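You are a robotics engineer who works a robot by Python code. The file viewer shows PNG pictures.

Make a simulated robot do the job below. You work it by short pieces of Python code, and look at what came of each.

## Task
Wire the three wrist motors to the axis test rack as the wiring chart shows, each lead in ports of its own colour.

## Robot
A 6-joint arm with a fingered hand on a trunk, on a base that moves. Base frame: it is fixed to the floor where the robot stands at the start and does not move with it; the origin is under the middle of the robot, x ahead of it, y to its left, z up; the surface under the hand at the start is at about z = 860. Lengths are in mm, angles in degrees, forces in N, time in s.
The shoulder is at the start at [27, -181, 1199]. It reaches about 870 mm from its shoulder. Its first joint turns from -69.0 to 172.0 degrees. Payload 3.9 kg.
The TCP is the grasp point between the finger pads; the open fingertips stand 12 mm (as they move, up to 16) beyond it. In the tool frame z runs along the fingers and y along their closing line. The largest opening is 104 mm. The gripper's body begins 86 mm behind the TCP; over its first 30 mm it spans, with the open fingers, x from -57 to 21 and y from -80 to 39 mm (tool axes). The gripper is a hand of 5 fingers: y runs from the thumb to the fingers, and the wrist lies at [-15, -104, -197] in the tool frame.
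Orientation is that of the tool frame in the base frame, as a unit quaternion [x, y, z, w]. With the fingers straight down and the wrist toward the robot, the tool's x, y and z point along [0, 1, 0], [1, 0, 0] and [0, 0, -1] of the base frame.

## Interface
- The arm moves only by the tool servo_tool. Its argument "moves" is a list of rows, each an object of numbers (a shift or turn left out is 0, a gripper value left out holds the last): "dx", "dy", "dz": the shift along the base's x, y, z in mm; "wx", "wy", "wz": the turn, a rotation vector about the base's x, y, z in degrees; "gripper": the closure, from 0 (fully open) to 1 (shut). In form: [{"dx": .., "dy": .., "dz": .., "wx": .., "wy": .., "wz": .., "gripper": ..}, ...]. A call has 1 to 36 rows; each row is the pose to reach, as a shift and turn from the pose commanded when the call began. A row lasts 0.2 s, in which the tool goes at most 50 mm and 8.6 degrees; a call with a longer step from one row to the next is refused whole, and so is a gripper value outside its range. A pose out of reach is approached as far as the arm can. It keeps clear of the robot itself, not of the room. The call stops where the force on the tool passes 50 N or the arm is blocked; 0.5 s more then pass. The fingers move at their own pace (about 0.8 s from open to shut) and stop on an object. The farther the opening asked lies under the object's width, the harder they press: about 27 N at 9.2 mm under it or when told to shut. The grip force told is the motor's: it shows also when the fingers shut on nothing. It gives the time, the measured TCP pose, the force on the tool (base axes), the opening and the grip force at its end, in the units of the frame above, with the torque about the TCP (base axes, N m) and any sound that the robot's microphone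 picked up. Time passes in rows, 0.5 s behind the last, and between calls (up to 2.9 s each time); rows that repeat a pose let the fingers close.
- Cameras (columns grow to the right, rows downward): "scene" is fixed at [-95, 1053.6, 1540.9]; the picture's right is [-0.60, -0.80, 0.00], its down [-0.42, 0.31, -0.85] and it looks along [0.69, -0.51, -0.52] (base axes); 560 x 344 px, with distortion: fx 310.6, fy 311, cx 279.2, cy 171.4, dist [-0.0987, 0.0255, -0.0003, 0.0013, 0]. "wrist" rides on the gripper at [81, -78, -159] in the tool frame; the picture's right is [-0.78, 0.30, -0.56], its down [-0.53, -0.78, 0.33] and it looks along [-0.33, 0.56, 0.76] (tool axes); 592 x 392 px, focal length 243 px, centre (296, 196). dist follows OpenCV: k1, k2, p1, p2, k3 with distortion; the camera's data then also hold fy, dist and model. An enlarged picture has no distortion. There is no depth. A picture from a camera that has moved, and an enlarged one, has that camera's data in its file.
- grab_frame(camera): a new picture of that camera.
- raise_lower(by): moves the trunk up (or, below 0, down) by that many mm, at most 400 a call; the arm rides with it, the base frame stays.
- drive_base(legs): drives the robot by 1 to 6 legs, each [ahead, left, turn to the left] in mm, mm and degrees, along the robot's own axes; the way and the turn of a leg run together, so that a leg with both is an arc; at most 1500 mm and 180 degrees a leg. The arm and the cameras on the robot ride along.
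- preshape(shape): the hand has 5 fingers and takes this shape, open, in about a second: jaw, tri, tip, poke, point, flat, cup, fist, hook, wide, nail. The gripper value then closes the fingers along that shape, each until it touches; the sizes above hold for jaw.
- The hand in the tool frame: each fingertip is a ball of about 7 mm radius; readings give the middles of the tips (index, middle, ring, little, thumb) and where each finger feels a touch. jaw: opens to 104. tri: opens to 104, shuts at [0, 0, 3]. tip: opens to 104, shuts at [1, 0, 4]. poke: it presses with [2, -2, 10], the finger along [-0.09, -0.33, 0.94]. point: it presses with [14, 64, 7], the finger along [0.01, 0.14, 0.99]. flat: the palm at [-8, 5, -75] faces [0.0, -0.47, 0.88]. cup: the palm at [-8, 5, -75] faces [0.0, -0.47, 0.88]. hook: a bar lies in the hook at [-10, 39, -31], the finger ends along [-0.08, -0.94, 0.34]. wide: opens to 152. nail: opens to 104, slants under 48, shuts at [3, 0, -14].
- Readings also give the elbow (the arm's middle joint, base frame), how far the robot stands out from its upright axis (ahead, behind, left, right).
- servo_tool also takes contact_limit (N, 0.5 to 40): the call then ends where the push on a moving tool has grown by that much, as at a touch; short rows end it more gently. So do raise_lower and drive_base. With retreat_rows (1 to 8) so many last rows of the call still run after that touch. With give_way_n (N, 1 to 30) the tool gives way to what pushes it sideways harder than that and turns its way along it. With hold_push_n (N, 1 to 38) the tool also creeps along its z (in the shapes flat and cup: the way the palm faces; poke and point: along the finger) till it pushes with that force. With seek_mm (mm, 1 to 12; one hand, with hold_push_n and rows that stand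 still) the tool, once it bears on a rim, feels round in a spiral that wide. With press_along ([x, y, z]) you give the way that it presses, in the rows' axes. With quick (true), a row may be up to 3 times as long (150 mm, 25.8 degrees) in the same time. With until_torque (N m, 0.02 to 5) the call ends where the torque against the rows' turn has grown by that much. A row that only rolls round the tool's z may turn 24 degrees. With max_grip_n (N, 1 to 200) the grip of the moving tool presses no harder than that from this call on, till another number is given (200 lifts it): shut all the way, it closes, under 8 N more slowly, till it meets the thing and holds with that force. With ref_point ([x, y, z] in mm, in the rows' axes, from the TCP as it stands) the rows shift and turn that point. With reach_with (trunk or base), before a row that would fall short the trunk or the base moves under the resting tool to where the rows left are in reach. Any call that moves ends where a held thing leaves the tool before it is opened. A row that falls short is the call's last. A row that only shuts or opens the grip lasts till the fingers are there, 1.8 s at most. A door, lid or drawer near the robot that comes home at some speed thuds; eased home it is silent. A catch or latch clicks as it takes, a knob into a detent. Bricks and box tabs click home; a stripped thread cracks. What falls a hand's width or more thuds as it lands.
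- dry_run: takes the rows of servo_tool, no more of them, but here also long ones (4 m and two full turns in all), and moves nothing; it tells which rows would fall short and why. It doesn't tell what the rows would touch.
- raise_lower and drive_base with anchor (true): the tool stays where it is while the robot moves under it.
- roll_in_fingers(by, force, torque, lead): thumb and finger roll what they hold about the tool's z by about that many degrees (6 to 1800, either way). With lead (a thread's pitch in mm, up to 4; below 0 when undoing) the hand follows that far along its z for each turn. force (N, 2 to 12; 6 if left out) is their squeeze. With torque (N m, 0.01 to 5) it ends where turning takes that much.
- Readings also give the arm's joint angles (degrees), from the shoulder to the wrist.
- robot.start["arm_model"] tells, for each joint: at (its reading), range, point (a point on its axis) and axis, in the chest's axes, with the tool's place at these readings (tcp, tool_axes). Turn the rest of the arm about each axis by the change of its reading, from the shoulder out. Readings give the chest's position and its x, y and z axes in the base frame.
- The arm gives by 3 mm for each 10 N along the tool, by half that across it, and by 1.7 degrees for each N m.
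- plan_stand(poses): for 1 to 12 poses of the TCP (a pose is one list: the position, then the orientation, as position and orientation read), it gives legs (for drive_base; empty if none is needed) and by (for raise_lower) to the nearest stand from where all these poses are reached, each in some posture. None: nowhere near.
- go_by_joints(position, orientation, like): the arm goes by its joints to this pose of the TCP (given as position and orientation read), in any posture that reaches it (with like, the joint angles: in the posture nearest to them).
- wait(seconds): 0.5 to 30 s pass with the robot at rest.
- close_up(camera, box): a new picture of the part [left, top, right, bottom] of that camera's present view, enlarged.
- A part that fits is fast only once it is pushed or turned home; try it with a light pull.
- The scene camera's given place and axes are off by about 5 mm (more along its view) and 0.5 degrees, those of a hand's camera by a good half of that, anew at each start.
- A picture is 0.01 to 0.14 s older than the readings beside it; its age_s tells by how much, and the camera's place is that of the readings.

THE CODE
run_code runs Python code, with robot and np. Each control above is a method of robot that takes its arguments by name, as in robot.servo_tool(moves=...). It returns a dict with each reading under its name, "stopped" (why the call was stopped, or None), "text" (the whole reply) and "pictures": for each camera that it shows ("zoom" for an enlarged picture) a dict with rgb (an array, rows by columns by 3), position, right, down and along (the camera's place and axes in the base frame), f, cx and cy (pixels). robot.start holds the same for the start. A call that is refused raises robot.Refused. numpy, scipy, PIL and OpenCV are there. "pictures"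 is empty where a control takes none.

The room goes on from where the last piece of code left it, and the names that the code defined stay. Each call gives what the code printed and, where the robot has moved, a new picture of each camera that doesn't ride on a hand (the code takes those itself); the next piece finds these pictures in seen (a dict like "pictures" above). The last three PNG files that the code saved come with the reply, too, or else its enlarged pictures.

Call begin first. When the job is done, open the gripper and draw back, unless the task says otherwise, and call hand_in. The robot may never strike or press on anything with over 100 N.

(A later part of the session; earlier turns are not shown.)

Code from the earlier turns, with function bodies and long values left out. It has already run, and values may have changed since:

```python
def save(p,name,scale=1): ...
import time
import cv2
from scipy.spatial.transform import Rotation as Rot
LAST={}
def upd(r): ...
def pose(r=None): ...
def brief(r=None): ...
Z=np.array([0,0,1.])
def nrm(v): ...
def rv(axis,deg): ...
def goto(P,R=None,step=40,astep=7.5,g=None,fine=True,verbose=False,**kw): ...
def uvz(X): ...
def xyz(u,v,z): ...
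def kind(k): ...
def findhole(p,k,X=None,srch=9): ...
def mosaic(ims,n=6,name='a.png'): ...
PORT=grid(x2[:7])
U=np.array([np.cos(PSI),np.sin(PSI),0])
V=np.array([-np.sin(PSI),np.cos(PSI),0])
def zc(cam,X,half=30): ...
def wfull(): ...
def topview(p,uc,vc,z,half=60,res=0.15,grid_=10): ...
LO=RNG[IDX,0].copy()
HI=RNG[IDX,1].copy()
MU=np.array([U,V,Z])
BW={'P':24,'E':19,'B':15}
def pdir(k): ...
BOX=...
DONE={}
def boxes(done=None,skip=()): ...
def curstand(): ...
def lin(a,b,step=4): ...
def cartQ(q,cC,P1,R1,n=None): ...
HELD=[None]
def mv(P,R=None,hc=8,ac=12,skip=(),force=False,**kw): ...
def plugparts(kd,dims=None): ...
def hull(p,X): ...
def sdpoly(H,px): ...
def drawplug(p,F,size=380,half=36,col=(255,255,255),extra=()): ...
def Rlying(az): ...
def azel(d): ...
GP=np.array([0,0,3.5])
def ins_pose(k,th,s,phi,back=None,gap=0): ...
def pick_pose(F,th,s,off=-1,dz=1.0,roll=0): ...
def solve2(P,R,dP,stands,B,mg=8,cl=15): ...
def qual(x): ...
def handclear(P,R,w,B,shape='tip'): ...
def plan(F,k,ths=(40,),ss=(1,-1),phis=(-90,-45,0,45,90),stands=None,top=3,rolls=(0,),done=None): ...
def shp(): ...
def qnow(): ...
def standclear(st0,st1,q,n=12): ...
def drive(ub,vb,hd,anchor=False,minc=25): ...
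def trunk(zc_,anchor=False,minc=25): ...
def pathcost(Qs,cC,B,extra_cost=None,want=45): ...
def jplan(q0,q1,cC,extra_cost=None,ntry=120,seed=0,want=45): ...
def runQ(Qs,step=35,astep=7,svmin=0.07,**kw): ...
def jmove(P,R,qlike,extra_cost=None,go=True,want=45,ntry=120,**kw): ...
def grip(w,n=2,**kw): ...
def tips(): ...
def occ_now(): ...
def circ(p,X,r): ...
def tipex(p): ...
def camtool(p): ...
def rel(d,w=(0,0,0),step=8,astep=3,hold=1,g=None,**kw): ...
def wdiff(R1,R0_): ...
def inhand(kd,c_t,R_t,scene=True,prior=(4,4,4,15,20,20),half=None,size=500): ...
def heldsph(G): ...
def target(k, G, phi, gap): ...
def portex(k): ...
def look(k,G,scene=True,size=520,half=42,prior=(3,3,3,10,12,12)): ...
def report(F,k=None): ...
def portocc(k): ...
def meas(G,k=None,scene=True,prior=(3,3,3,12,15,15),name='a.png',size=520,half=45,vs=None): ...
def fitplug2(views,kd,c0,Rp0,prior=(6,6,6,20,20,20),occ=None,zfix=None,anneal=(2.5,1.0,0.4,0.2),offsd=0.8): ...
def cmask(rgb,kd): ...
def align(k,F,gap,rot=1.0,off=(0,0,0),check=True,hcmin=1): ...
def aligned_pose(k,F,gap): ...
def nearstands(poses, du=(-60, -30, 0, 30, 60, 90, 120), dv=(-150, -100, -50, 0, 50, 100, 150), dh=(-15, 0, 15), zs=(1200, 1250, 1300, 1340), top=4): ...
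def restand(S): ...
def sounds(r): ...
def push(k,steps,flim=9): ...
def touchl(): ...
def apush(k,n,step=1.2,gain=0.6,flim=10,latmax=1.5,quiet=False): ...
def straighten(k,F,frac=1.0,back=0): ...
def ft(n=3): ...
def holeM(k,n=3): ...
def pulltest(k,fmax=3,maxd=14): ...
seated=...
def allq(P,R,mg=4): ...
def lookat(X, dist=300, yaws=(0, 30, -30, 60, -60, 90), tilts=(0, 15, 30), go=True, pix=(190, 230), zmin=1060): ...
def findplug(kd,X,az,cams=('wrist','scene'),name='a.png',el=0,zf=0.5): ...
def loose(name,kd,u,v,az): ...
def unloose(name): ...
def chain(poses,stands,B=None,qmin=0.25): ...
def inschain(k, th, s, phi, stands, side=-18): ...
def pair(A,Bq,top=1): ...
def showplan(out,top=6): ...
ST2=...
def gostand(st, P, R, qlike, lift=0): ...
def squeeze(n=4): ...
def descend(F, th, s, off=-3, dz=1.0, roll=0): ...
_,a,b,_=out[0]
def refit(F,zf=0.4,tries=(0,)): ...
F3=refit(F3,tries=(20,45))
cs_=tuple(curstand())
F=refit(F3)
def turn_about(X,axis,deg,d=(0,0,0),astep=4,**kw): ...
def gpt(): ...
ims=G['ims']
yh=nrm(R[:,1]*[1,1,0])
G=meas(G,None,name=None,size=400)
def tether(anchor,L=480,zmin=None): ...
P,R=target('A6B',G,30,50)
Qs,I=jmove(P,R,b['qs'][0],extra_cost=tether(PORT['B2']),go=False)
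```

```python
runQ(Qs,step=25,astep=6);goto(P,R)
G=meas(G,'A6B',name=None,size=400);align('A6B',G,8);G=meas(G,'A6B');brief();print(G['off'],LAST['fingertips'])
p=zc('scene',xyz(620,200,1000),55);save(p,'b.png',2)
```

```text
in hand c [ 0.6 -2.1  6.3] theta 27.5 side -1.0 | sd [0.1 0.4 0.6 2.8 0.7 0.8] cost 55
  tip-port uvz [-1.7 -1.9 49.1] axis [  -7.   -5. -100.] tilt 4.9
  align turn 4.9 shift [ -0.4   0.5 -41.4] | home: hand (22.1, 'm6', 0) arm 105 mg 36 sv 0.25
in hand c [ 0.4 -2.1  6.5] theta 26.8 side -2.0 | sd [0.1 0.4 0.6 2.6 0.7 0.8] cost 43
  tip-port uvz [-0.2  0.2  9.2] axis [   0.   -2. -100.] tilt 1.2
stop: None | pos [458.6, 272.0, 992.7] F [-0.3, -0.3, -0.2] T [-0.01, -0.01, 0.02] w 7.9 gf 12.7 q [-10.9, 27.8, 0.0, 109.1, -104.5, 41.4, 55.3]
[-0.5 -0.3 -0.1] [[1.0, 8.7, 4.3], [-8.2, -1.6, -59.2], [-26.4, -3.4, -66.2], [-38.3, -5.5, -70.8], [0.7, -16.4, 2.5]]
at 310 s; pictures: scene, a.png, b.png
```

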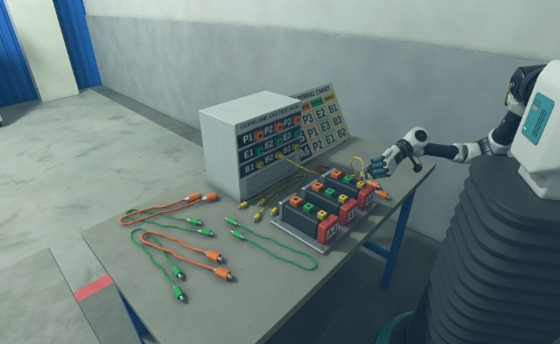

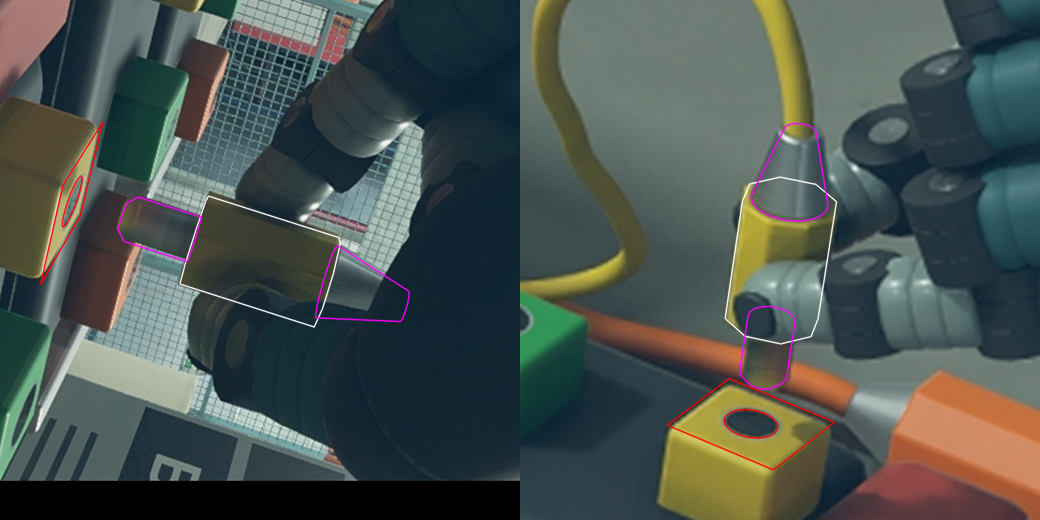

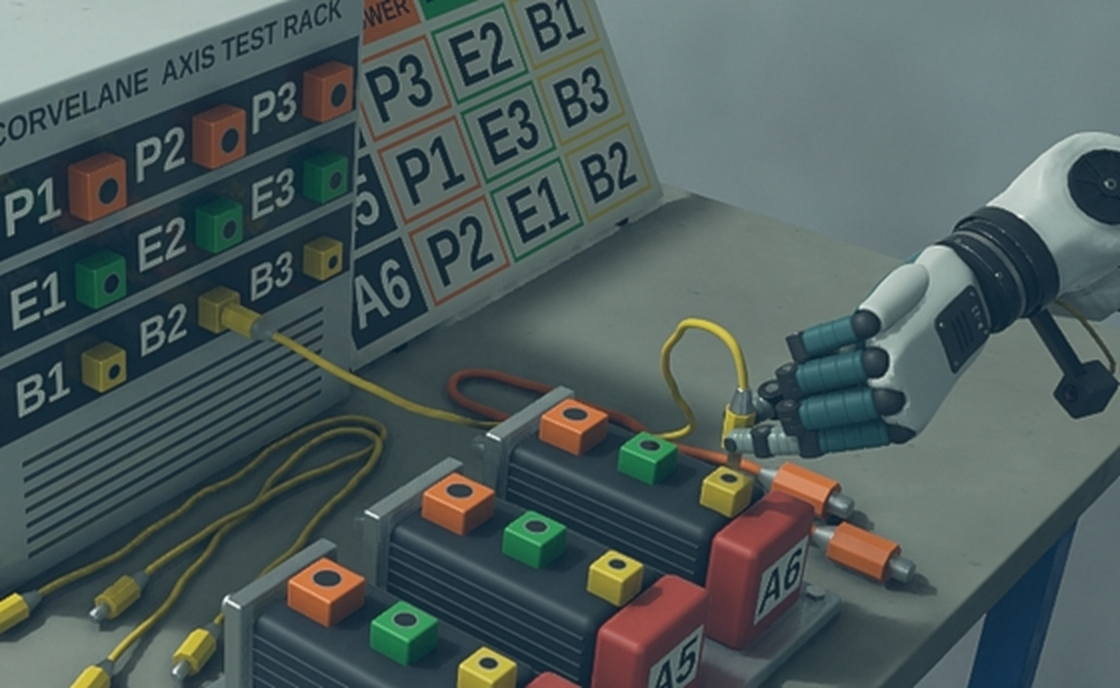

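```python
def insert(k,F,gap0=None,fmax=19,nmax=45,bias=None,rotmax=20,verbose=True):
    d=pdir(k);kd=kind(k)
    if bias is None:
        F0,T0=ft(4);align(k,F,2.0,check=False);depth=-2.0
    else: F0,T0=bias;depth=gap0
    INSB[k]=(F0,T0);Fm=np.array(LAST.get('mean force',LAST['force']))-F0;M=np.zeros(3);wsum=np.zeros(3);p0=pose()[0];snap=False;hi=0
    for i in range(nmax):
        fa=-Fm@d;lat=Fm+d*fa;ln=np.linalg.norm(lat);P,R=pose()
        s=1.6 if fa<2 else (1.1 if fa<fmax-3 else (0.4 if fa<fmax else -0.4))
        if ln>2: s=min(s,0.4)
        mvl=lat*0.4*(ln>0.5);mvl*=min(1,1.2/(np.linalg.norm(mvl)+1e-9))
        Ml=M-d*(M@d);mn=np.linalg.norm(Ml);w=Ml/(mn+1e-9)*min(2.5,max(0,mn-15)*0.04)*(fa>2.5)
        if np.linalg.norm(wsum+w)>rotmax: w*=0
        H=PORT[k]+d*3;Rr=Rot.from_rotvec(np.radians(w)).as_matrix();dp=H+Rr@(P-H)-P+d*s+mvl
        if np.linalg.norm(w)>0 and handclear(P+dp+d*6,Rr@R,LAST['grip_width']+3,boxes(skip=(k,)),shp())[0]<2: w*=0;dp=d*s+mvl
        wsum+=w;r=rel(dp,w,step=3,astep=3,hold=2);depth+=s;snd=sounds(r);Ts=[r['wrist_torque']];Fs=[r['mean force']]
        if not snd and -(np.array(Fs[0])-F0)@d>2.5:
            r=upd(robot.wait(seconds=0.5));Ts.append(r['wrist_torque']);Fs.append(r.get('mean force',r['force']));snd=sounds(r)
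        Fm=np.mean(Fs,0)-F0;M=np.mean(Ts,0)*1000-T0-np.cross(H-pose()[0],Fm)
        if verbose and (fa>1 or snd): print('  %4.1f mv %s F %s M %s rot %s gf %.0f thumb %.0f'%(depth,uvz(pose()[0]-p0),uvz(Fm),uvz(M).round(),uvz(wsum).round(),r['grasp_force'],r['fingertips'][4][0]),r['stopped'] or '',snd or '')
        if snd: snap=any('snap' in x or 'click' in x for x in snd);break
        if r['stopped']: break
        hi+=(-Fm@d>fmax-3)
        if hi>=5: break
        if -Fm@d>5 and (pose()[0]-p0)@d<3.5 and depth<9: print('  bears early: on the rim?');break
        if (pose()[0]-p0)@d>27: print('  went too far');break
    print('  snap' if snap else '  NO SNAP','depth cmd %.1f moved %s F %s'%(depth,uvz(pose()[0]-p0),uvz(Fm)));return snap
INSB={}
ok=insert('A6B',G)
vs,Pc,Rc=look('A6B',G);mosaic([drawplug(x,seated('A6B'),520,45,extra=portex('A6B')) for x in vs])
```

```text
4.4 mv [ 1.9  0.5 -6.3] F [0.3 0.2 2.2] M [-10.  22. -40.] rot [0. 0. 0.] gf 27 thumb -0  
   5.5 mv [ 2.   0.4 -6.7] F [ 0.1 -0.1  3.5] M [ -9. -14. -14.] rot [0. 0. 0.] gf 27 thumb 0  
   6.6 mv [ 1.5 -0.2 -7.6] F [0.1 0.  4.1] M [-20.  -3.   5.] rot [-0. -0.  0.] gf 26 thumb 0  
   7.7 mv [ 1.1  0.6 -9. ] F [ 0.6 -0.4  3.8] M [ -1.   7. -17.] rot [-0. -0.  0.] gf 26 thumb 0  
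   8.8 mv [ 1.3  1.  -9.5] F [ 0.7 -0.3  4.4] M [-2. -9. -3.] rot [-0. -0.  0.] gf 27 thumb 0  
   9.9 mv [  1.3   1.1 -10. ] F [0.4 0.1 6. ] M [-14. -24. -15.] rot [-0. -0.  0.] gf 27 thumb 0  
  11.0 mv [ 1.6  0.2 -9.6] F [ 0.3 -0.5  6.8] M [ 23. -19. -18.] rot [-0. -1.  0.] gf 27 thumb 0  
  12.1 mv [ -0.3   1.  -10.8] F [-0.2  0.5  8.4] M [-2. 12. -3.] rot [-0. -1.  0.] gf 27 thumb 0  
  13.2 mv [ -0.3   1.1 -10.8] F [0.2 0.2 8.3] M [  0.  16. -21.] rot [-0. -1.  0.] gf 27 thumb 0  
  14.3 mv [  0.8   0.7 -11.5] F [ 0.6 -0.5 10. ] M [-24.  30. -32.] rot [-0. -1.  0.] gf 27 thumb 0  
  15.4 mv [  1.3   0.3 -12. ] F [ 0.   0.9 11.3] M [-20.  12. -19.] rot [-1. -0.  0.] gf 27 thumb 0  
  16.5 mv [  1.7   0.5 -12.2] F [ 0.4 -0.3 12.9] M [  9.  41. -28.] rot [-1.  0.  0.] gf 28 thumb 0  
  17.6 mv [  2.7   0.6 -14.7] F [-0.3 -0.8  9.9] M [35. -8. 22.] rot [-1.  1.  0.] gf 27 thumb 1  ['heard: snap']
  snap depth cmd 17.6 moved [  2.7   0.6 -14.7] F [-0.3 -0.8  9.9]
at 332 s; pictures: scene, a.png
```

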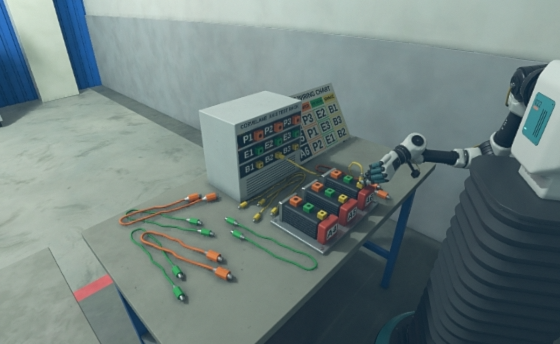

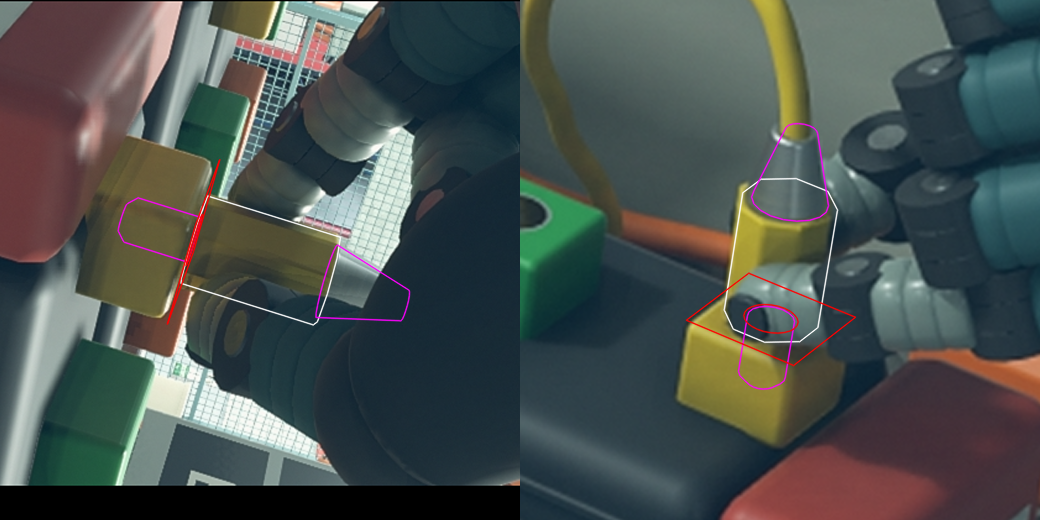

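```python
def release(k,back=45,up=0,w=None,extra=None):
    grip(w or BW[kind(k)]+18,3);HELD[0]=None;DONE[k]=1;P,R=pose();d=pdir(k);z=R[:,2];a=nrm(z-d*(z@d))
    r=rel(-a*back*0.85-d*back*0.3+(0 if extra is None else extra),step=10,contact_limit=5,hold=2);print('  released; F',uvz(r.get('mean force',r['force'])),r['stopped'] or '',sounds(r) or '')
def checkseat(k,name='a.png',cams=('wrist','scene')):
    vs=[zc(c,PORT[k]-pdir(k)*10,{'wrist':50,'scene':18}[c]) for c in cams];ims=[drawplug(x,seated(k),450,48,extra=portex(k)) for x in vs if x is not None]
    if name: mosaic(ims,name=name)
    return ims
ok=pulltest('A6B');print(ok)
if ok:
    release('A6B');checkseat('A6B')
    for k in ('A4P','A4B','A6P','A6E','P1','B1'):
        p=zc('scene',PORT[k],20);Xh,sc,_=findhole(p,k);print(k,uvz(Xh-PORT[k]),round(sc))
```

```text
pull: cmd 7.0 moved [ 0.6 -1.5  1.2] F [-0.9  0.1 -3.9]
True
  released; F [-0.4 -0.2 -0.1]  
A4P [0.  0.2 0. ] 143
A4B [0. 0. 0.] 121
A6P [ 0.2 -0.2  0. ] 133
A6E [0.  0.2 0. ] 71
P1 [0.  0.  0.2] 78
B1 [0.  0.  0.2] 59
at 339 s; pictures: scene, a.png
```

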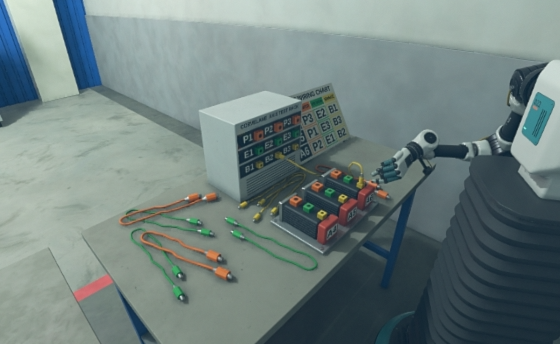

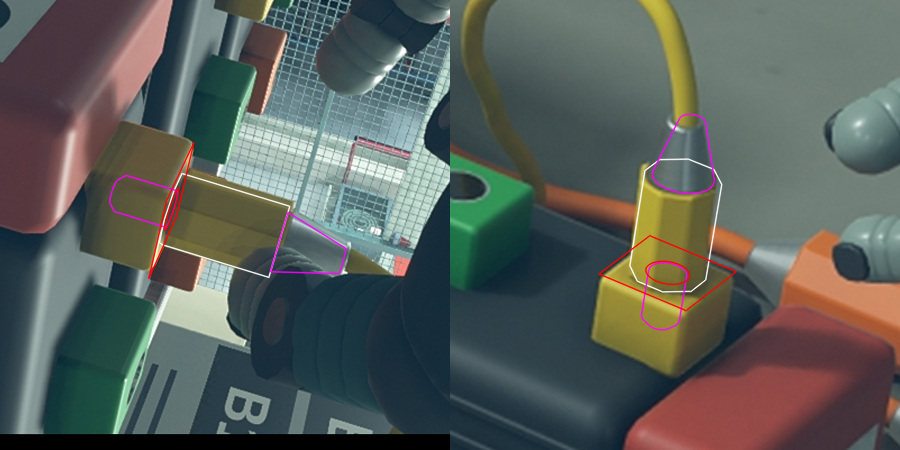

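```python
P,R=pose();mv(P+Z*130,R)
drive(40,500,10)
lookat(xyz(740,440,865),340,yaws=(30,60,90,0),tilts=(0,15))
p=wfull();save(p,'a.png',2)
p=zc('scene',xyz(740,360,880),36);save(p,'b.png',2)
```

```text
stand [  34.5  493.    10.5 1338.9]
path n 13 bad 0 hand 75 arm 114 self 55 sv 0.19 uvz [ 464.  326. 1060.] [ 693.  411. 1118.] q [  34.   28.   77. -132.   65.  153.]
at 350 s; pictures: scene, a.png, b.png
```

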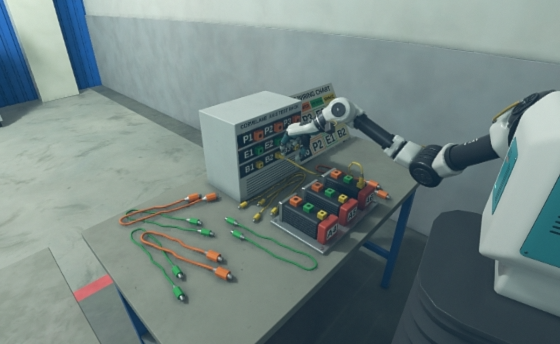

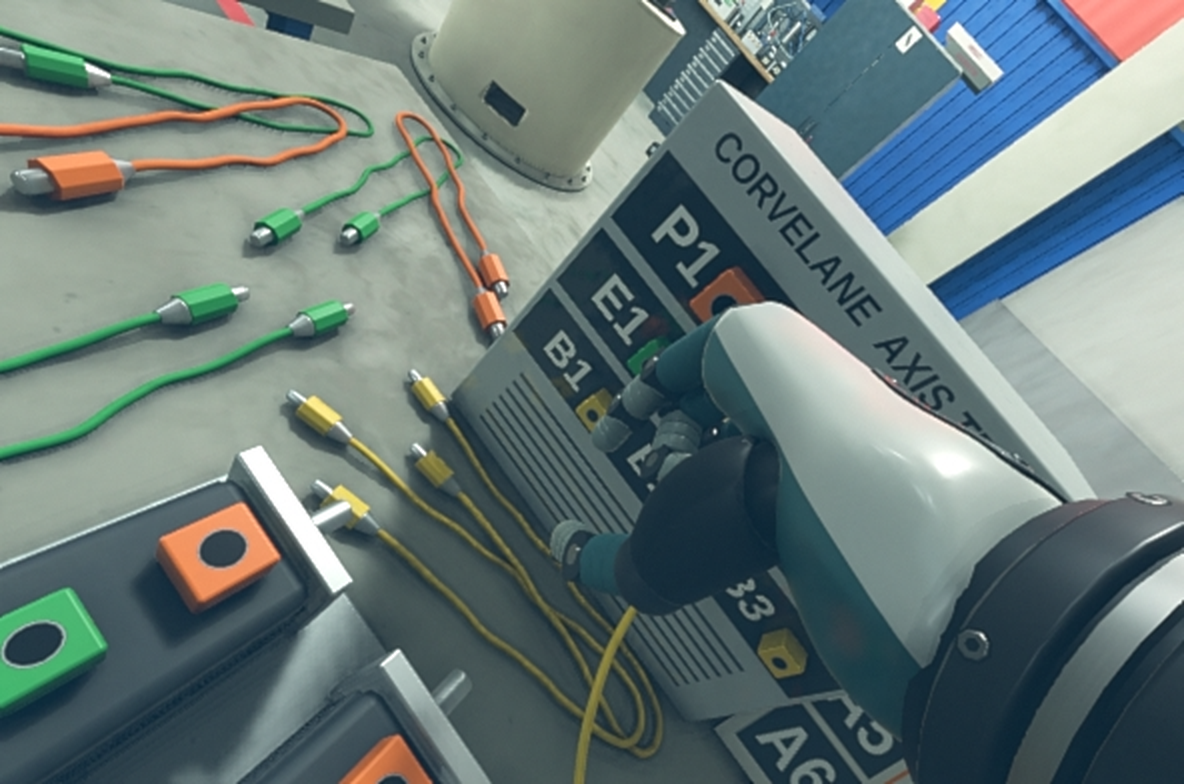

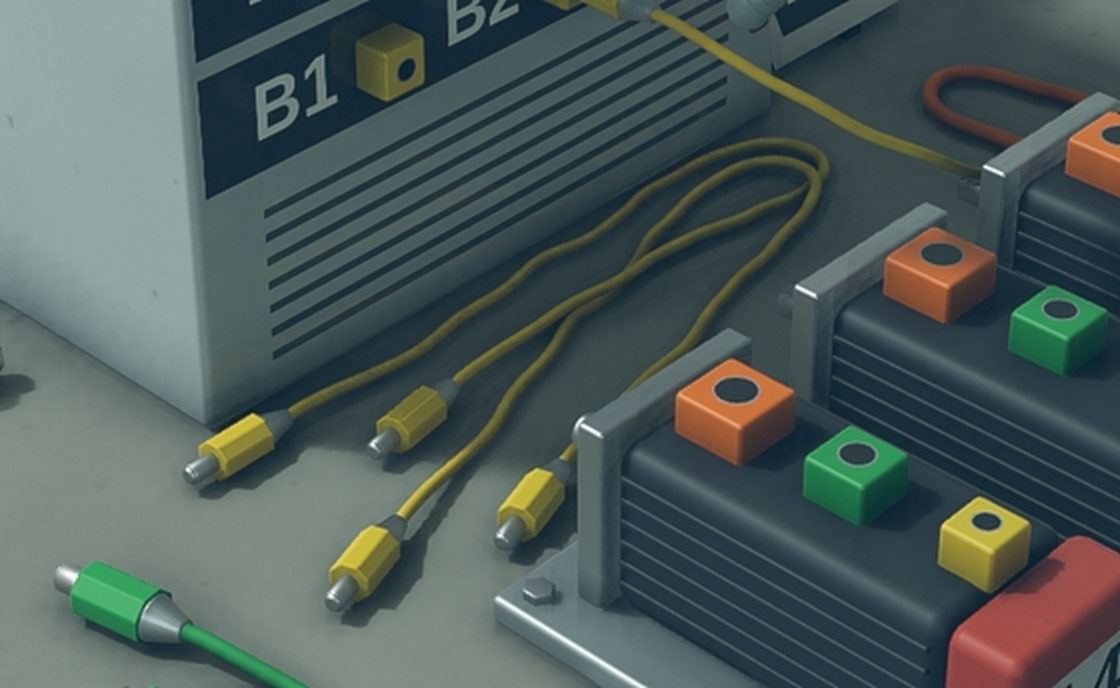

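```python
FY={};ims=[]
for n,(u,v,az) in dict(y1=(799,480,105),y2=(766,423,110),y3=(714,494,120),y4=(693,429,120)).items():
    FY[n]=findplug('B',xyz(u,v,868),az,name=None);ims+=[cv2.resize(i,(260,260)) for i in FY[n]['ims']]
mosaic(ims,n=4)
_IC={}
def plan2(F,k,ths=(25,33,40),ss=(1,),phis=None,stands=None,top=5,off=-2,hmin=3,side=-10):
    stands=stands or ST2;out=[];kd=F['kd'];phis=phis or ((-60,-30,0,30,60,90) if k[0]=='A' else (-30,0,30,60,90))
    for s in ss:
        for th in ths:
            P,R=pick_pose(F,th,s,off=off);B=boxes(skip=('table',));hc=min(handclear(P+Z*h,R,BW[kd]+17,B) for h in (0,40,80))
            A=chain([(P+Z*80,R),(P,R),(P+Z*100,R)],stands) if hc[0]>hmin else [];print('s',s,'th',th,hc,len(A))
            if not A: continue
            st=list(set(a['st'] for a in A))
            for phi in phis:
                h2,Bq=inschain(k,th,s,phi,st,side);out+=[x+((s,th,phi,h2[:2]),) for x in pair(A,Bq)]
    showplan(out,top);return out
t=time.time()
PA=plan2(FY['y4'],'B3');PB=plan2(FY['y4'],'A5B');print(time.time()-t)
for n in ('y1','y2','y3'):
    print(n,[handclear(*pick_pose(FY[n],th,1,off=-2),32,boxes(skip=('table',))) for th in (0,15,25,40)])
```

```text
plug [799.  475.8 867. ] (90.2, -1.6) off [1.6 2.6 0.2] cost 25
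plug [763.  418.4 867.1] (98.4, -1.3) off [ 1.4  2.4 -0.2] cost 14
plug [713.3 490.2 867.2] (107.8, -1.1) off [ 1.4  2.6 -0.1] cost 26
plug [693.8 425.4 867. ] (107.1, -1.2) off [ 1.2  2.2 -0.3] cost 143
s 1 th 25 (-3.9, 'plate', 8) 0
s 1 th 33 (-3.9, 'plate', 8) 0
s 1 th 40 (-3.9, 'plate', 8) 0
s 1 th 25 (-3.9, 'plate', 8) 0
s 1 th 33 (-3.9, 'plate', 8) 0
s 1 th 40 (-3.9, 'plate', 8) 0
0.05092167854309082
y1 [(-7.2, 'rack', 28), (-13.9, 'rack', 6), (-19.5, 'rack', 5), (-22.6, 'rack', 4)]
y2 [(11.5, 'B1', 42), (13.0, 'rack', 4), (12.0, 'rack', 4), (10.6, 'rack', 4)]
y3 [(13.6, 'plate', 9), (13.4, 'plate', 9), (13.2, 'plate', 9), (12.7, 'plate', 10)]
at 350 s; pictures: a.png
```

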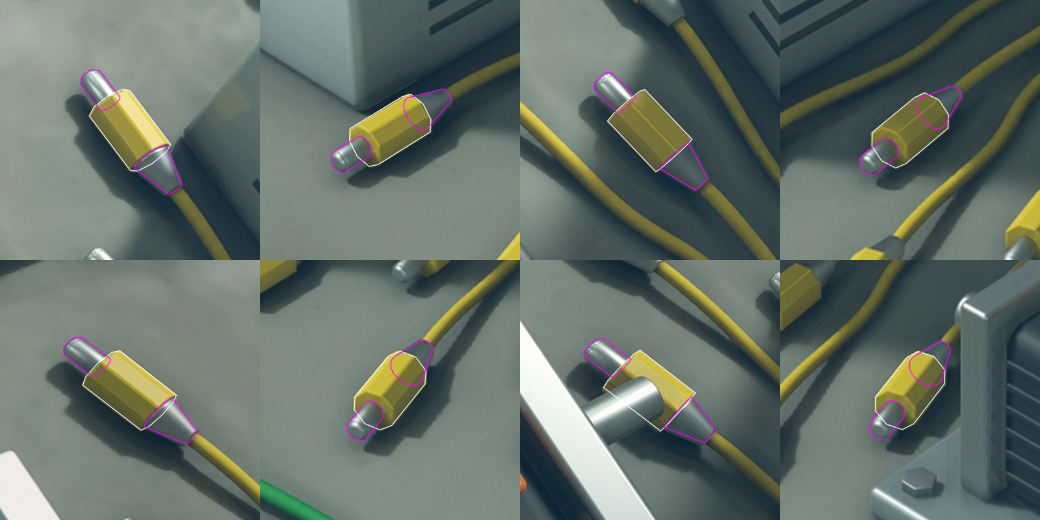

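```python
for n in FY: FY[n]['c']=FY[n]['c']+FY[n]['off']*[0.5,0.5,0]
t=time.time()
PA=plan2(FY['y2'],'A5B');PB=plan2(FY['y2'],'A4B');print(time.time()-t,np.array(curstand()),qnow())
```

```text
s 1 th 25 (2.9, 'B1', 22) 0
s 1 th 33 (0.3, 'B1', 6) 0
s 1 th 40 (-1.1, 'B1', 5) 0
s 1 th 25 (2.9, 'B1', 22) 0
s 1 th 33 (0.3, 'B1', 6) 0
s 1 th 40 (-1.1, 'B1', 5) 0
0.047467708587646484 [  34.5  492.9   10.5 1338.9] [  33.6   28.5   77.6 -132.3   65.4  153.5]
at 350 s; pictures: none, as the robot has not moved
```

```python
def plan2(F,k,ths=(25,33,40),ss=(1,),phis=None,stands=None,top=5,off=-2,hmin=3,side=-10,lift=(0,0,90)):
    stands=stands or ST2;out=[];kd=F['kd'];phis=phis or ((-60,-30,0,30,60,90) if k[0]=='A' else (-30,0,30,60,90));L=xyz(*lift)
    for s in ss:
        for th in ths:
            P,R=pick_pose(F,th,s,off=off);B=boxes(skip=('table',));hc=min(handclear(X,R,BW[kd]+17,B) for X in (P,P+Z*22,P+Z*22+(L-Z*22)/2,P+L))
            A=chain([(P+L,R),(P,R),(P+L,R)],stands) if hc[0]>hmin else [];print('s',s,'th',th,hc,len(A))
            if not A: continue
            st=list(set(a['st'] for a in A))
            for phi in phis:
                h2,Bq=inschain(k,th,s,phi,st,side);out+=[x+((s,th,phi,h2[:2]),) for x in pair(A,Bq)]
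    showplan(out,top);return out
PA=plan2(FY['y2'],'A5B',lift=(-35,0,100));PB=plan2(FY['y2'],'A4B',lift=(-35,0,100))
```

```text
s 1 th 25 (6.4, 'B1', 38) 21
s 1 th 33 (4.9, 'B1', 7) 20
s 1 th 40 (7.1, 'B1', 34) 15
0 0.55 (1, 25, 30, (16.1, 'm5')) (120, 600, -10, 1260) [ 46.  -5.  76.  26. -87.  -1.] [ 46.  -5.  76.  26. -87.  -1.] [   2.   56.  110.  122.  -69. -143.] 0.72 0.74 True
1 0.37 (1, 25, -60, (16.1, 'm5')) (40, 600, 30, 1340) [ 10.  52.  83.  62. -53.  22.] [ 10.  52.  83.  62. -53.  22.] [-42.  35. 120. -49. -64.  25.] 0.74 0.46 True
2 0.33 (1, 33, 30, (16.2, 'm5')) (120, 600, -10, 1260) [ 46.  -1.  73.  36. -86.   2.] [ 46.  -1.  73.  36. -86.   2.] [   6.   54.  112.  114.  -75. -131.] 0.51 0.73 True
3 0.22 (1, 40, 30, (16.2, 'm5')) (120, 500, -10, 1260) [ 43. -12.  75.  31. -83.   7.] [ 43. -12.  75.  31. -83.   7.] [   9.   30.  126.   89.  -90. -108.] 0.38 0.56 True
4 0.04 (1, 40, 60, (10.5, 'plugA6B')) (-40, 300, 30, 1180) [ 56.  16.  69.  33. -73.  32.] [ 56.  16.  69.  33. -73.  32.] [-33. 112. 104.   5.  47.  -3.] 0.28 0.56 True
s 1 th 25 (6.4, 'B1', 38) 21
s 1 th 33 (4.9, 'B1', 7) 20
s 1 th 40 (7.1, 'B1', 34) 15
0 0.33 (1, 25, 30, (16.1, 'm4')) (120, 600, -10, 1260) [ 46.  -5.  76.  26. -87.  -1.] [ 46.  -5.  76.  26. -87.  -1.] [   0.   34.  127.   96.  -73. -125.] 0.72 0.48 True
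1 0.31 (1, 33, 30, (16.2, 'm4')) (120, 600, -10, 1260) [ 46.  -1.  73.  36. -86.   2.] [ 46.  -1.  73.  36. -86.   2.] [   5.   31.  128.   90.  -83. -114.] 0.51 0.47 True
2 0.28 (1, 25, -30, (16.1, 'm4')) (40, 600, 30, 1340) [ 10.  52.  83.  62. -53.  22.] [ 10.  52.  83.  62. -53.  22.] [-43.  29. 122. -54. -35.  12.] 0.74 0.41 True
3 0.25 (1, 40, 30, (16.2, 'm4')) (120, 700, -10, 1180) [ 57.  14.  71.  55. -93.   6.] [ 57.  14.  71.  55. -93.   6.] [  16.   63.  122.  118.  -75. -112.] 0.38 0.83 True
4 -0.06 (1, 40, 90, (10.8, 'A4E')) (120, 400, 30, 1180) [ -32.  133.  100. -109.   -9.  -75.] [ -32.  133.  100. -109.   -9.  -75.] [-30. 112. 117. -14.  57.  -4.] 0.30 0.95 False
at 350 s; pictures: none, as the robot has not moved
```

```python
def prepick(F,plan_,lift=(0,0,90),off=-2,w=None,tries=(0,)):
    _,a,b,(s,th,phi,_)=plan_;kd=F['kd'];P,R=pick_pose(F,th,s,off=off);grip(w or BW[kd]+17)
    gostand(a['st'],P+xyz(*lift),R,a['qs'][0]);mv(P+Z*(BW[kd]+7),R,hc=1,skip=('table',));upd(robot.wait(seconds=0.5))
    F2=refit(F,tries=tries);F2['plan']=plan_;F2['lift']=lift;F2['offp']=off;return F2
def dopick(F,name='a.png',dz=1.0,scene=True):
    _,a,b,(s,th,phi,_)=F['plan'];P,R=descend(F,th,s,off=F['offp'],dz=dz);squeeze();rel([0,0,22],hold=0,step=8)
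    rel(xyz(*F['lift'])-Z*22,step=15,hold=2,contact_limit=6);brief();G=meas(F,None,name=None,size=400,scene=scene);G['plan']=F['plan']
    if name: mosaic(F['ims']+G['ims'],name=name)
    return G
P,R=pose();mv(P+Z*60-U*80,R)
F=prepick(FY['y2'],PA[2],lift=(-35,0,100));mosaic(F['ims'])
```

```text
stand [ 122.1  605.7   -9.8 1338.4]
path n 46 bad 20 hand 25 arm 79 self 29 sv 0.00 uvz [ 610.  -20. 1029.] [ 737.  416. 1184.] q [ 46.  -1.  71.  36. -85.   1.]
Traceback (most recent call last):
  File "code61", line 12, in <module>
    F=prepick(FY['y2'],PA[2],lift=(-35,0,100));mosaic(F['ims'])
  File "code61", line 4, in prepick
    gostand(a['st'],P+xyz(*lift),R,a['qs'][0]);mv(P+Z*(BW[kd]+7),R,hc=1,skip=('table',));upd(robot.wait(seconds=0.5))
    ~~~~~~~^^^^^^^^^^^^^^^^^^^^^^^^^^^^^^^^^^^
  File "code48", line 7, in gostand
    jmove(P+Z*(dz+lift),R,qlike);trunk(st[3]);mv(P,R)
    ~~~~~^^^^^^^^^^^^^^^^^^^^^^^
  File "code25", line 92, in jmove
    if bad>12: raise RuntimeError('no clear path')
               ^^^^^^^^^^^^^^^^^^^^^^^^^^^^^^^^^^^
RuntimeError: no clear path
at 354 s; pictures: scene
```

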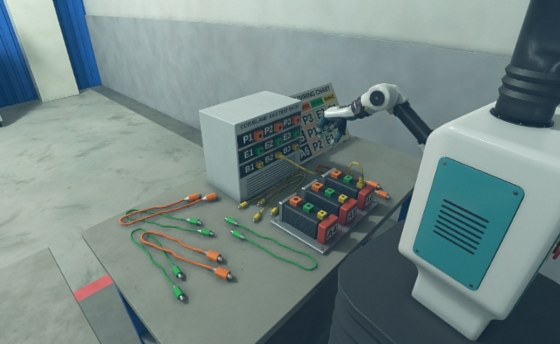

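```python
def jplan(q0,q1,cC,extra_cost=None,ntry=120,seed=0,want=45):
    B=boxes();rs=np.random.RandomState(seed)
    def full(v):
        w=[q0]+list(v)+[q1];return np.vstack([lin(a,b,5)[(1 if i else 0):] for i,(a,b) in enumerate(zip(w,w[1:]))])
    b0=pathcost(full([]),cC,B,extra_cost,want)
    if b0[1]==0 and extra_cost is None: return full([]),b0
    cand=[]
    for dv in [np.zeros(6),[25,0,0,0,0,0],[15,0,25,0,0,0],[0,0,30,0,0,0],[0,25,0,0,0,0],[0,-15,15,0,0,0],[10,25,25,0,0,0],[40,0,0,0,0,0],[-10,0,40,0,0,0]]+[rs.randn(6)*[20,20,25,30,25,30] for _ in range(20)]:
        for f in (0.15,0.33):
            v=[np.clip(q0+(q1-q0)*t+dv,LO+5,HI-5) for t in (f,1-f)];cand.append((pathcost(full(v),cC,B,extra_cost,want),v))
    cand.sort(key=lambda c:c[0][0]);res=[]
    for best in cand[:3]:
        for i in range(ntry):
            sg=rs.choice([4,10,25]);dv=rs.randn(6)*sg*[0.7,0.7,0.8,1.3,1,1]*(rs.rand(6)<0.6);m=rs.randint(3)
            v=[np.clip(x+dv*(m==2 or m==j),LO+5,HI-5) for j,x in enumerate(best[1])];c=pathcost(full(v),cC,B,extra_cost,want)
            if c[0]<best[0][0]:best=(c,v)
        res.append(best)
        if best[0][1]<1:break
    best=min(res,key=lambda c:c[0][0]);return full(best[1]),best[0]
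def cable(name,pts,r=4,step=14):
    for k in [k for k in BOX if k.startswith('C'+name+'_')]: BOX.pop(k)
    pts=np.array(pts,float);i=0
    for a,b in zip(pts,pts[1:]):
        n=int(np.linalg.norm(b-a)/30)+1
        for j in range(n):
            p,q=a+(b-a)*j/n,a+(b-a)*(j+1)/n;BOX['C%s_%d'%(name,i)]=((np.minimum(p,q)-r).tolist(),(np.maximum(p,q)+r).tolist());i+=1
cable('B2',[(768,277,984),(735,270,970),(700,230,925)],r=2);cable('A6B',[(504,187,995),(508,182,1025),(530,165,1035),(550,140,990)],r=2)
t=time.time();F=prepick(FY['y2'],PA[2],lift=(-35,0,100));mosaic(F['ims']);print(time.time()-t)
```

```text
stand [ 122.1  605.6   -9.8 1338.4]
path n 41 bad 1 hand 30 arm 74 self 25 sv 0.02 uvz [ 610.   22. 1047.] [ 729.  416. 1244.] q [ 46.  -1.  71.  36. -85.   1.]
refit [765.4 419.9 868. ] (99.3, 0.5) d [ 0.2 -1.5  0.9  0.3 -0.5  0.9] cost 8
19.823505640029907
at 369 s; pictures: scene, a.png
```

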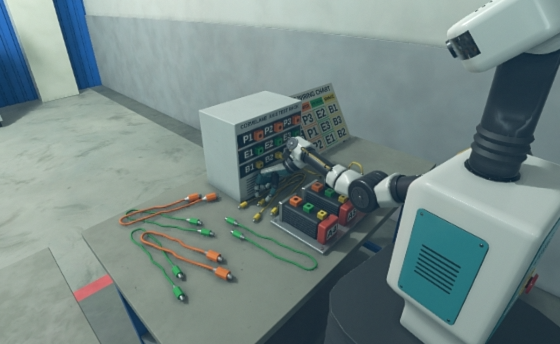

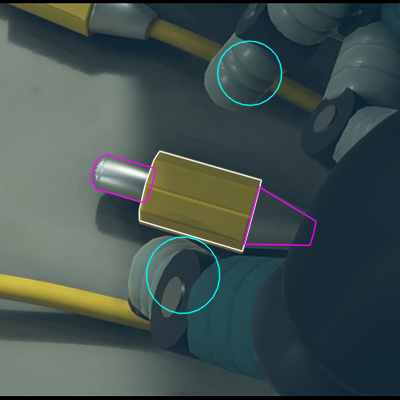

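```python
G=dopick(F)
p=zc('scene',xyz(740,360,900),40);save(p,'b.png',2)
```

```text
down: z 874.9 (aim 871.4) F [ 0.1  0.1 -0.4] stopped in row 9: the force on the tool changed by as much as was asked; the commanded pose now lies on the row's line, as far along as the tool got
  grip w 3.0 gf 26.6 F [-0.4, 0.3, 7.4] [2.4, 5.9, 2.6] [3.6, -8.0, 2.0] ['touch: [[-1.4, 4.9, 8.3], -, -, -, [-0.5, -6.2, 6.9]]']
stop: None | pos [645.3, 538.8, 974.1] F [-2.1, 0.3, -0.6] T [-0.02, -0.02, 0.02] w 2.3 gf 27.1 q [46.6, -0.6, 0.0, 73.6, 36.9, -86.8, 1.3]
in hand c [-5.8 -1.1 12.9] theta 33.9 side -4.3 | sd [0.  0.3 0.7 4.  0.9 0.7] cost 50
at 381 s; pictures: scene, a.png, b.png
```

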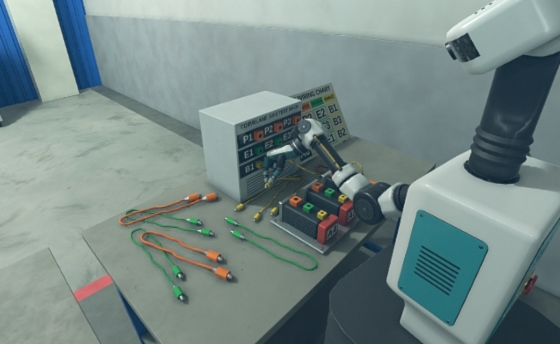

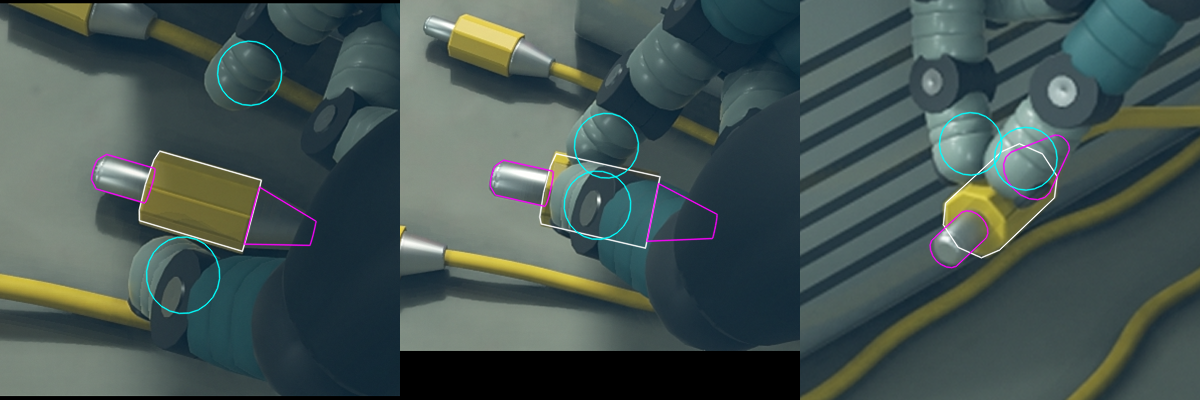

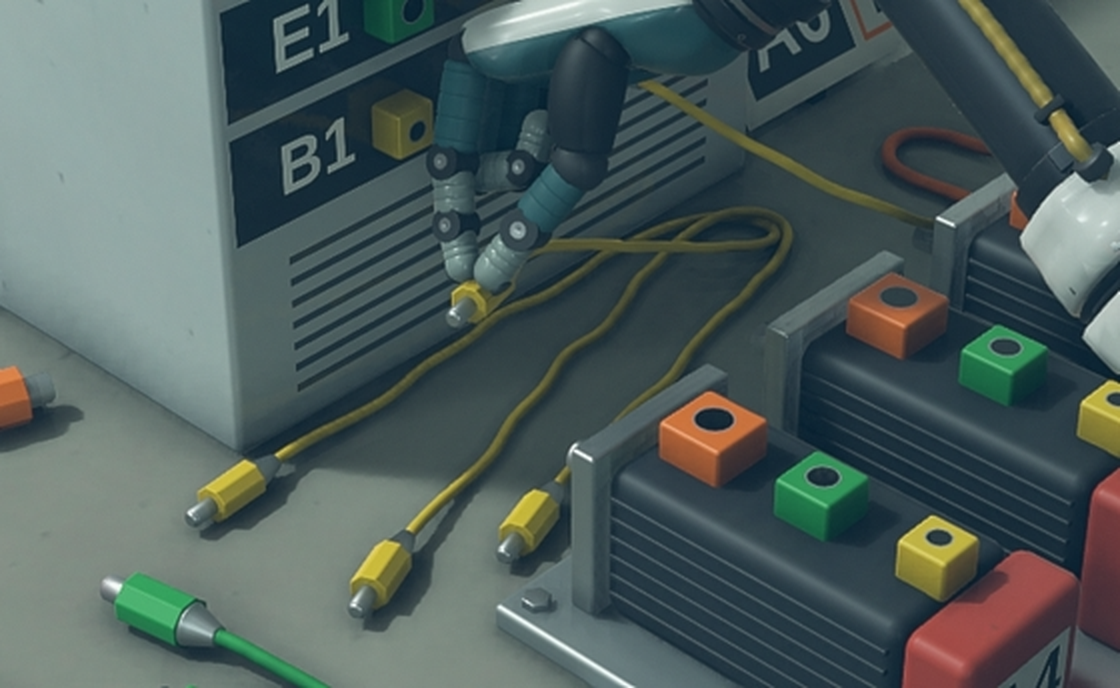

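```python
def godown(dz,fstop=1.2,last=3):
    if dz>last: rel([0,0,-(dz-last)],step=5,hold=2)
    left=min(dz,last)
    while left>0.05 and LAST.get('mean force',LAST['force'])[2]<fstop:
        s=min(1,left);rel([0,0,-s],hold=3);left-=s
    return left
def descend(F,th,s,off=-3,dz=1.0,roll=0):
    P,R=pick_pose(F,th,s,off=off,dz=dz,roll=roll);d=P-F['Pc']
    if np.hypot(d[0],d[1])>14: raise RuntimeError('plug is %s away'%d)
    rel([d[0],d[1],0],wdiff(R,F['Rc']),hold=1)
    left=godown(-d[2]);Fm=LAST.get('mean force',LAST['force']);print('  down: z %.1f (aim %.1f) left %.1f F %s'%(pose()[0][2],P[2],left,uvz(Fm)),LAST['stopped'] or '')
    if left>2.5 or Fm[2]>5: raise RuntimeError('touched early')
    F['ct']=R.T@(F['c']-P);F['Rt']=R.T@F['R'];return P,R
print(uvz(G['c']))
rel(xyz(762-uvz(G['c'])[0],15,-70),step=8,hold=1);godown(G['c'][2]-70-868.5);brief()
grip(32,3);HELD[0]=None;rel([0,0,14],hold=2);pl=F['plan']
F=refit(dict(G,c=xyz(762,uvz(G['c'])[1]+15,868)),tries=(0,20,-20));F.update(plan=pl,lift=(-35,0,100),offp=-2);mosaic(F['ims'])
```

```text
[728.8 417.6 960.7]
stop: None | pos [657.2, 547.3, 926.5] F [0.3, -0.1, -0.6] T [-0.02, -0.02, 0.0] w 0.0 gf 27.1 q [47.0, -1.6, 0.0, 63.5, 36.6, -78.8, -4.2]
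refit [757.7 438.4 867.8] (93.9, -0.5) d [ 6.7  2.8 -0.2  1.5  0.4 -9.5] cost 8
at 389 s; pictures: scene, a.png
```

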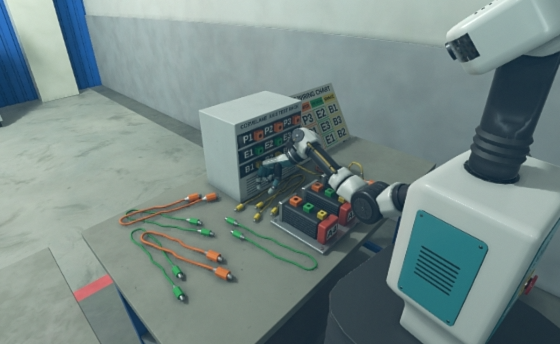

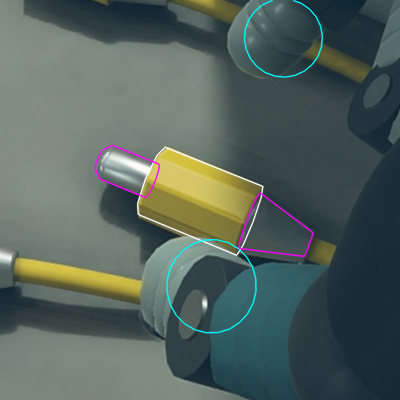

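```python
P,R=pick_pose(F,33,1,off=-2);mv(P+Z*22,R,hc=1,skip=('table',));upd(robot.wait(seconds=0.5))
F=refit(F);F.update(plan=pl,lift=(-35,0,100),offp=-2)
def dopick(F,name='a.png',dz=0.8,scene=True):
    _,a,b,(s,th,phi,_)=F['plan'];kd=F['kd'];P,R=descend(F,th,s,off=F['offp'],dz=dz);squeeze()
    T=np.array(LAST['fingertips']);sep=np.linalg.norm(T[0]-T[4])
    if sep<BW[kd]+6.5: raise RuntimeError('grip too narrow %.1f'%sep)
    rel([0,0,12],hold=1,step=6);G=meas(F,None,name=None,size=400,scene=scene);G['plan']=F['plan']
    if name: mosaic(F['ims']+G['ims'],name=name)
    n=np.cross(G['Rt'][:,0],[0,1,0]);e=(G['ct']-GP)@n*s;print('  plug axis lies %.1f beyond the tips, centre %.1f ahead'%(e,(G['ct']-GP)@G['Rt'][:,0]))
    if e>4.5: raise RuntimeError('shallow grip')
    rel([0,0,10],hold=0);rel(xyz(*F['lift'])-Z*22,step=15,hold=2);brief()
    return G
G=dopick(F)
```

```text
refit [756.8 437.6 868. ] (93.3, -0.1) d [-0.8  0.9  0.2  0.6  0.1 -0.6] cost 8
  down: z 874.7 (aim 871.2) left 1.0 F [-0.1  0.3  1.2] 
  grip w 2.1 gf 26.4 F [-1.1, -1.2, 9.2] [1.7, 3.7, 2.9] [2.1, -11.2, 2.1] ['touch: [[0.7, 1.0, 5.7], -, -, -, [-0.7, -11.3, 7.1]]']
Traceback (most recent call last):
  File "code65", line 14, in <module>
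    G=dopick(F)
  File "code65", line 7, in dopick
    if sep<BW[kd]+6.5: raise RuntimeError('grip too narrow %.1f'%sep)
                       ^^^^^^^^^^^^^^^^^^^^^^^^^^^^^^^^^^^^^^^^^^^^^^
RuntimeError: grip too narrow 14.9
at 398 s; pictures: scene, 503_zoom.png
```

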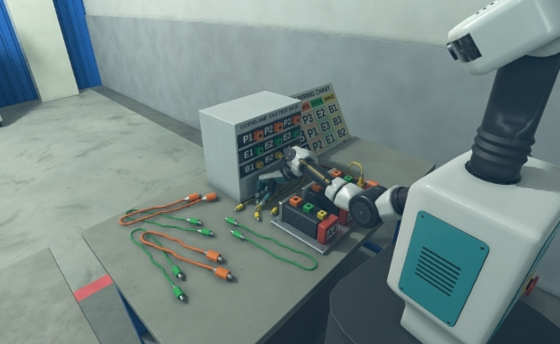

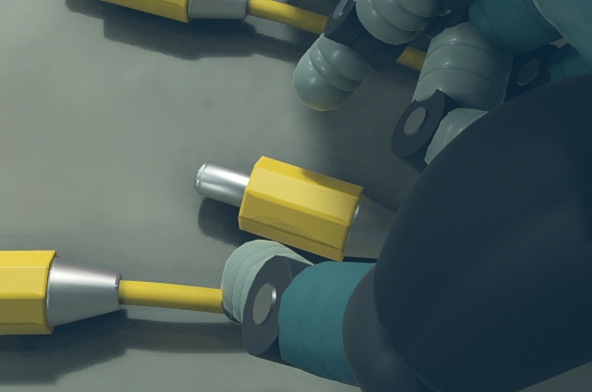

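```python
grip(30,3);rel([0,0,16],hold=1);grip(22,3);print(LAST['grip_width'],LAST['fingertips'])
F2=refit(F,tries=(0,15,-15));F2.update(plan=pl,lift=(-35,0,100),offp=-2);F=F2
p=zc('scene',F['c']+Z*10,18);mosaic([F['ims'][0],drawplug(p,F,400,60,extra=tipex(p)),topview(F['vs'][0],*uvz(F['c'])[:2],862,50,0.25)])
```

```text
20.9 [[-0.4, 18.0, 4.1], [-7.9, -4.3, -47.6], [-24.7, -6.9, -56.5], [-35.6, -8.7, -61.8], [0.1, -19.5, 2.9]]
refit [757.7 437.1 867.7] (92.4, 0.9) d [-0.6 -0.8 -0.3 -0.2 -0.9 -0.9] cost 3
at 402 s; pictures: scene, a.png
```

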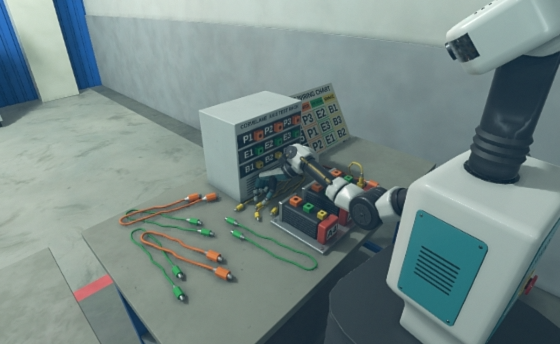

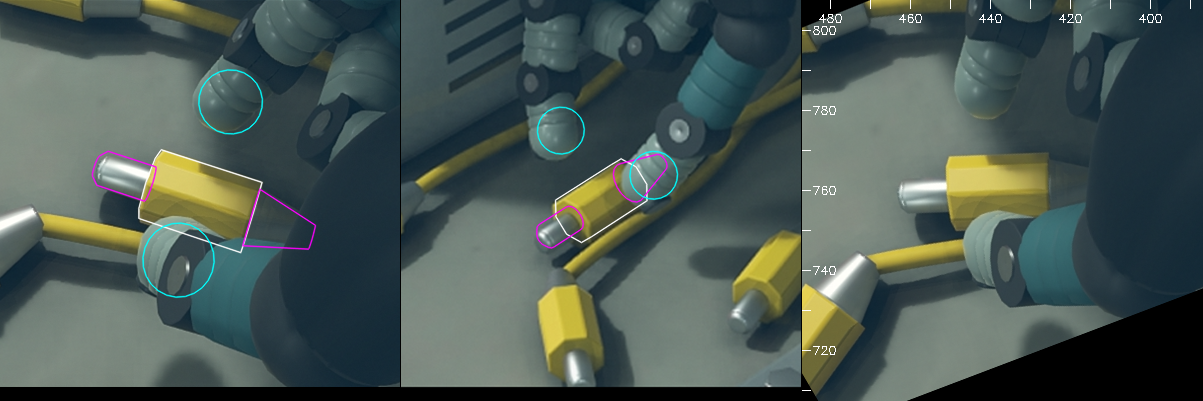

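```python
P,R=pick_pose(F,33,1,off=0);d=P-F['Pc']
rel([d[0],d[1],0],hold=1);godown(-d[2]-5.5);brief()
rel(U*17,step=3,hold=2);brief();rel(-U*3,hold=0);rel(Z*12,hold=2)
F2=refit(dict(F,c=F['c']+U*12),tries=(0,15,-15));F2.update(plan=pl,lift=(-35,0,100),offp=-2);F=F2
p=zc('scene',F['c']+Z*10,18);mosaic([F['ims'][0],drawplug(p,F,400,60,extra=tipex(p)),topview(F['vs'][0],*uvz(F['c'])[:2],862,50,0.25)])
```

```text
stop: None | pos [670.3, 564.0, 879.0] F [-0.2, -0.5, -0.5] T [0.0, 0.03, 0.04] w 21.2 gf 0.0 q [45.7, -4.1, 0.0, 56.7, 32.5, -67.9, -3.2]
stop: None | pos [687.2, 567.1, 879.0] F [0.6, -0.3, -0.2] T [-0.02, -0.03, -0.03] w 21.2 gf 0.1 q [50.7, -4.1, 0.0, 47.8, 33.5, -64.3, -5.3]
refit [770.8 438.4 867.7] (85.7, 0.6) d [ 1.3 -1.2 -0.  -2.1 -0.5 -6.7] cost 7
at 410 s; pictures: scene, a.png
```

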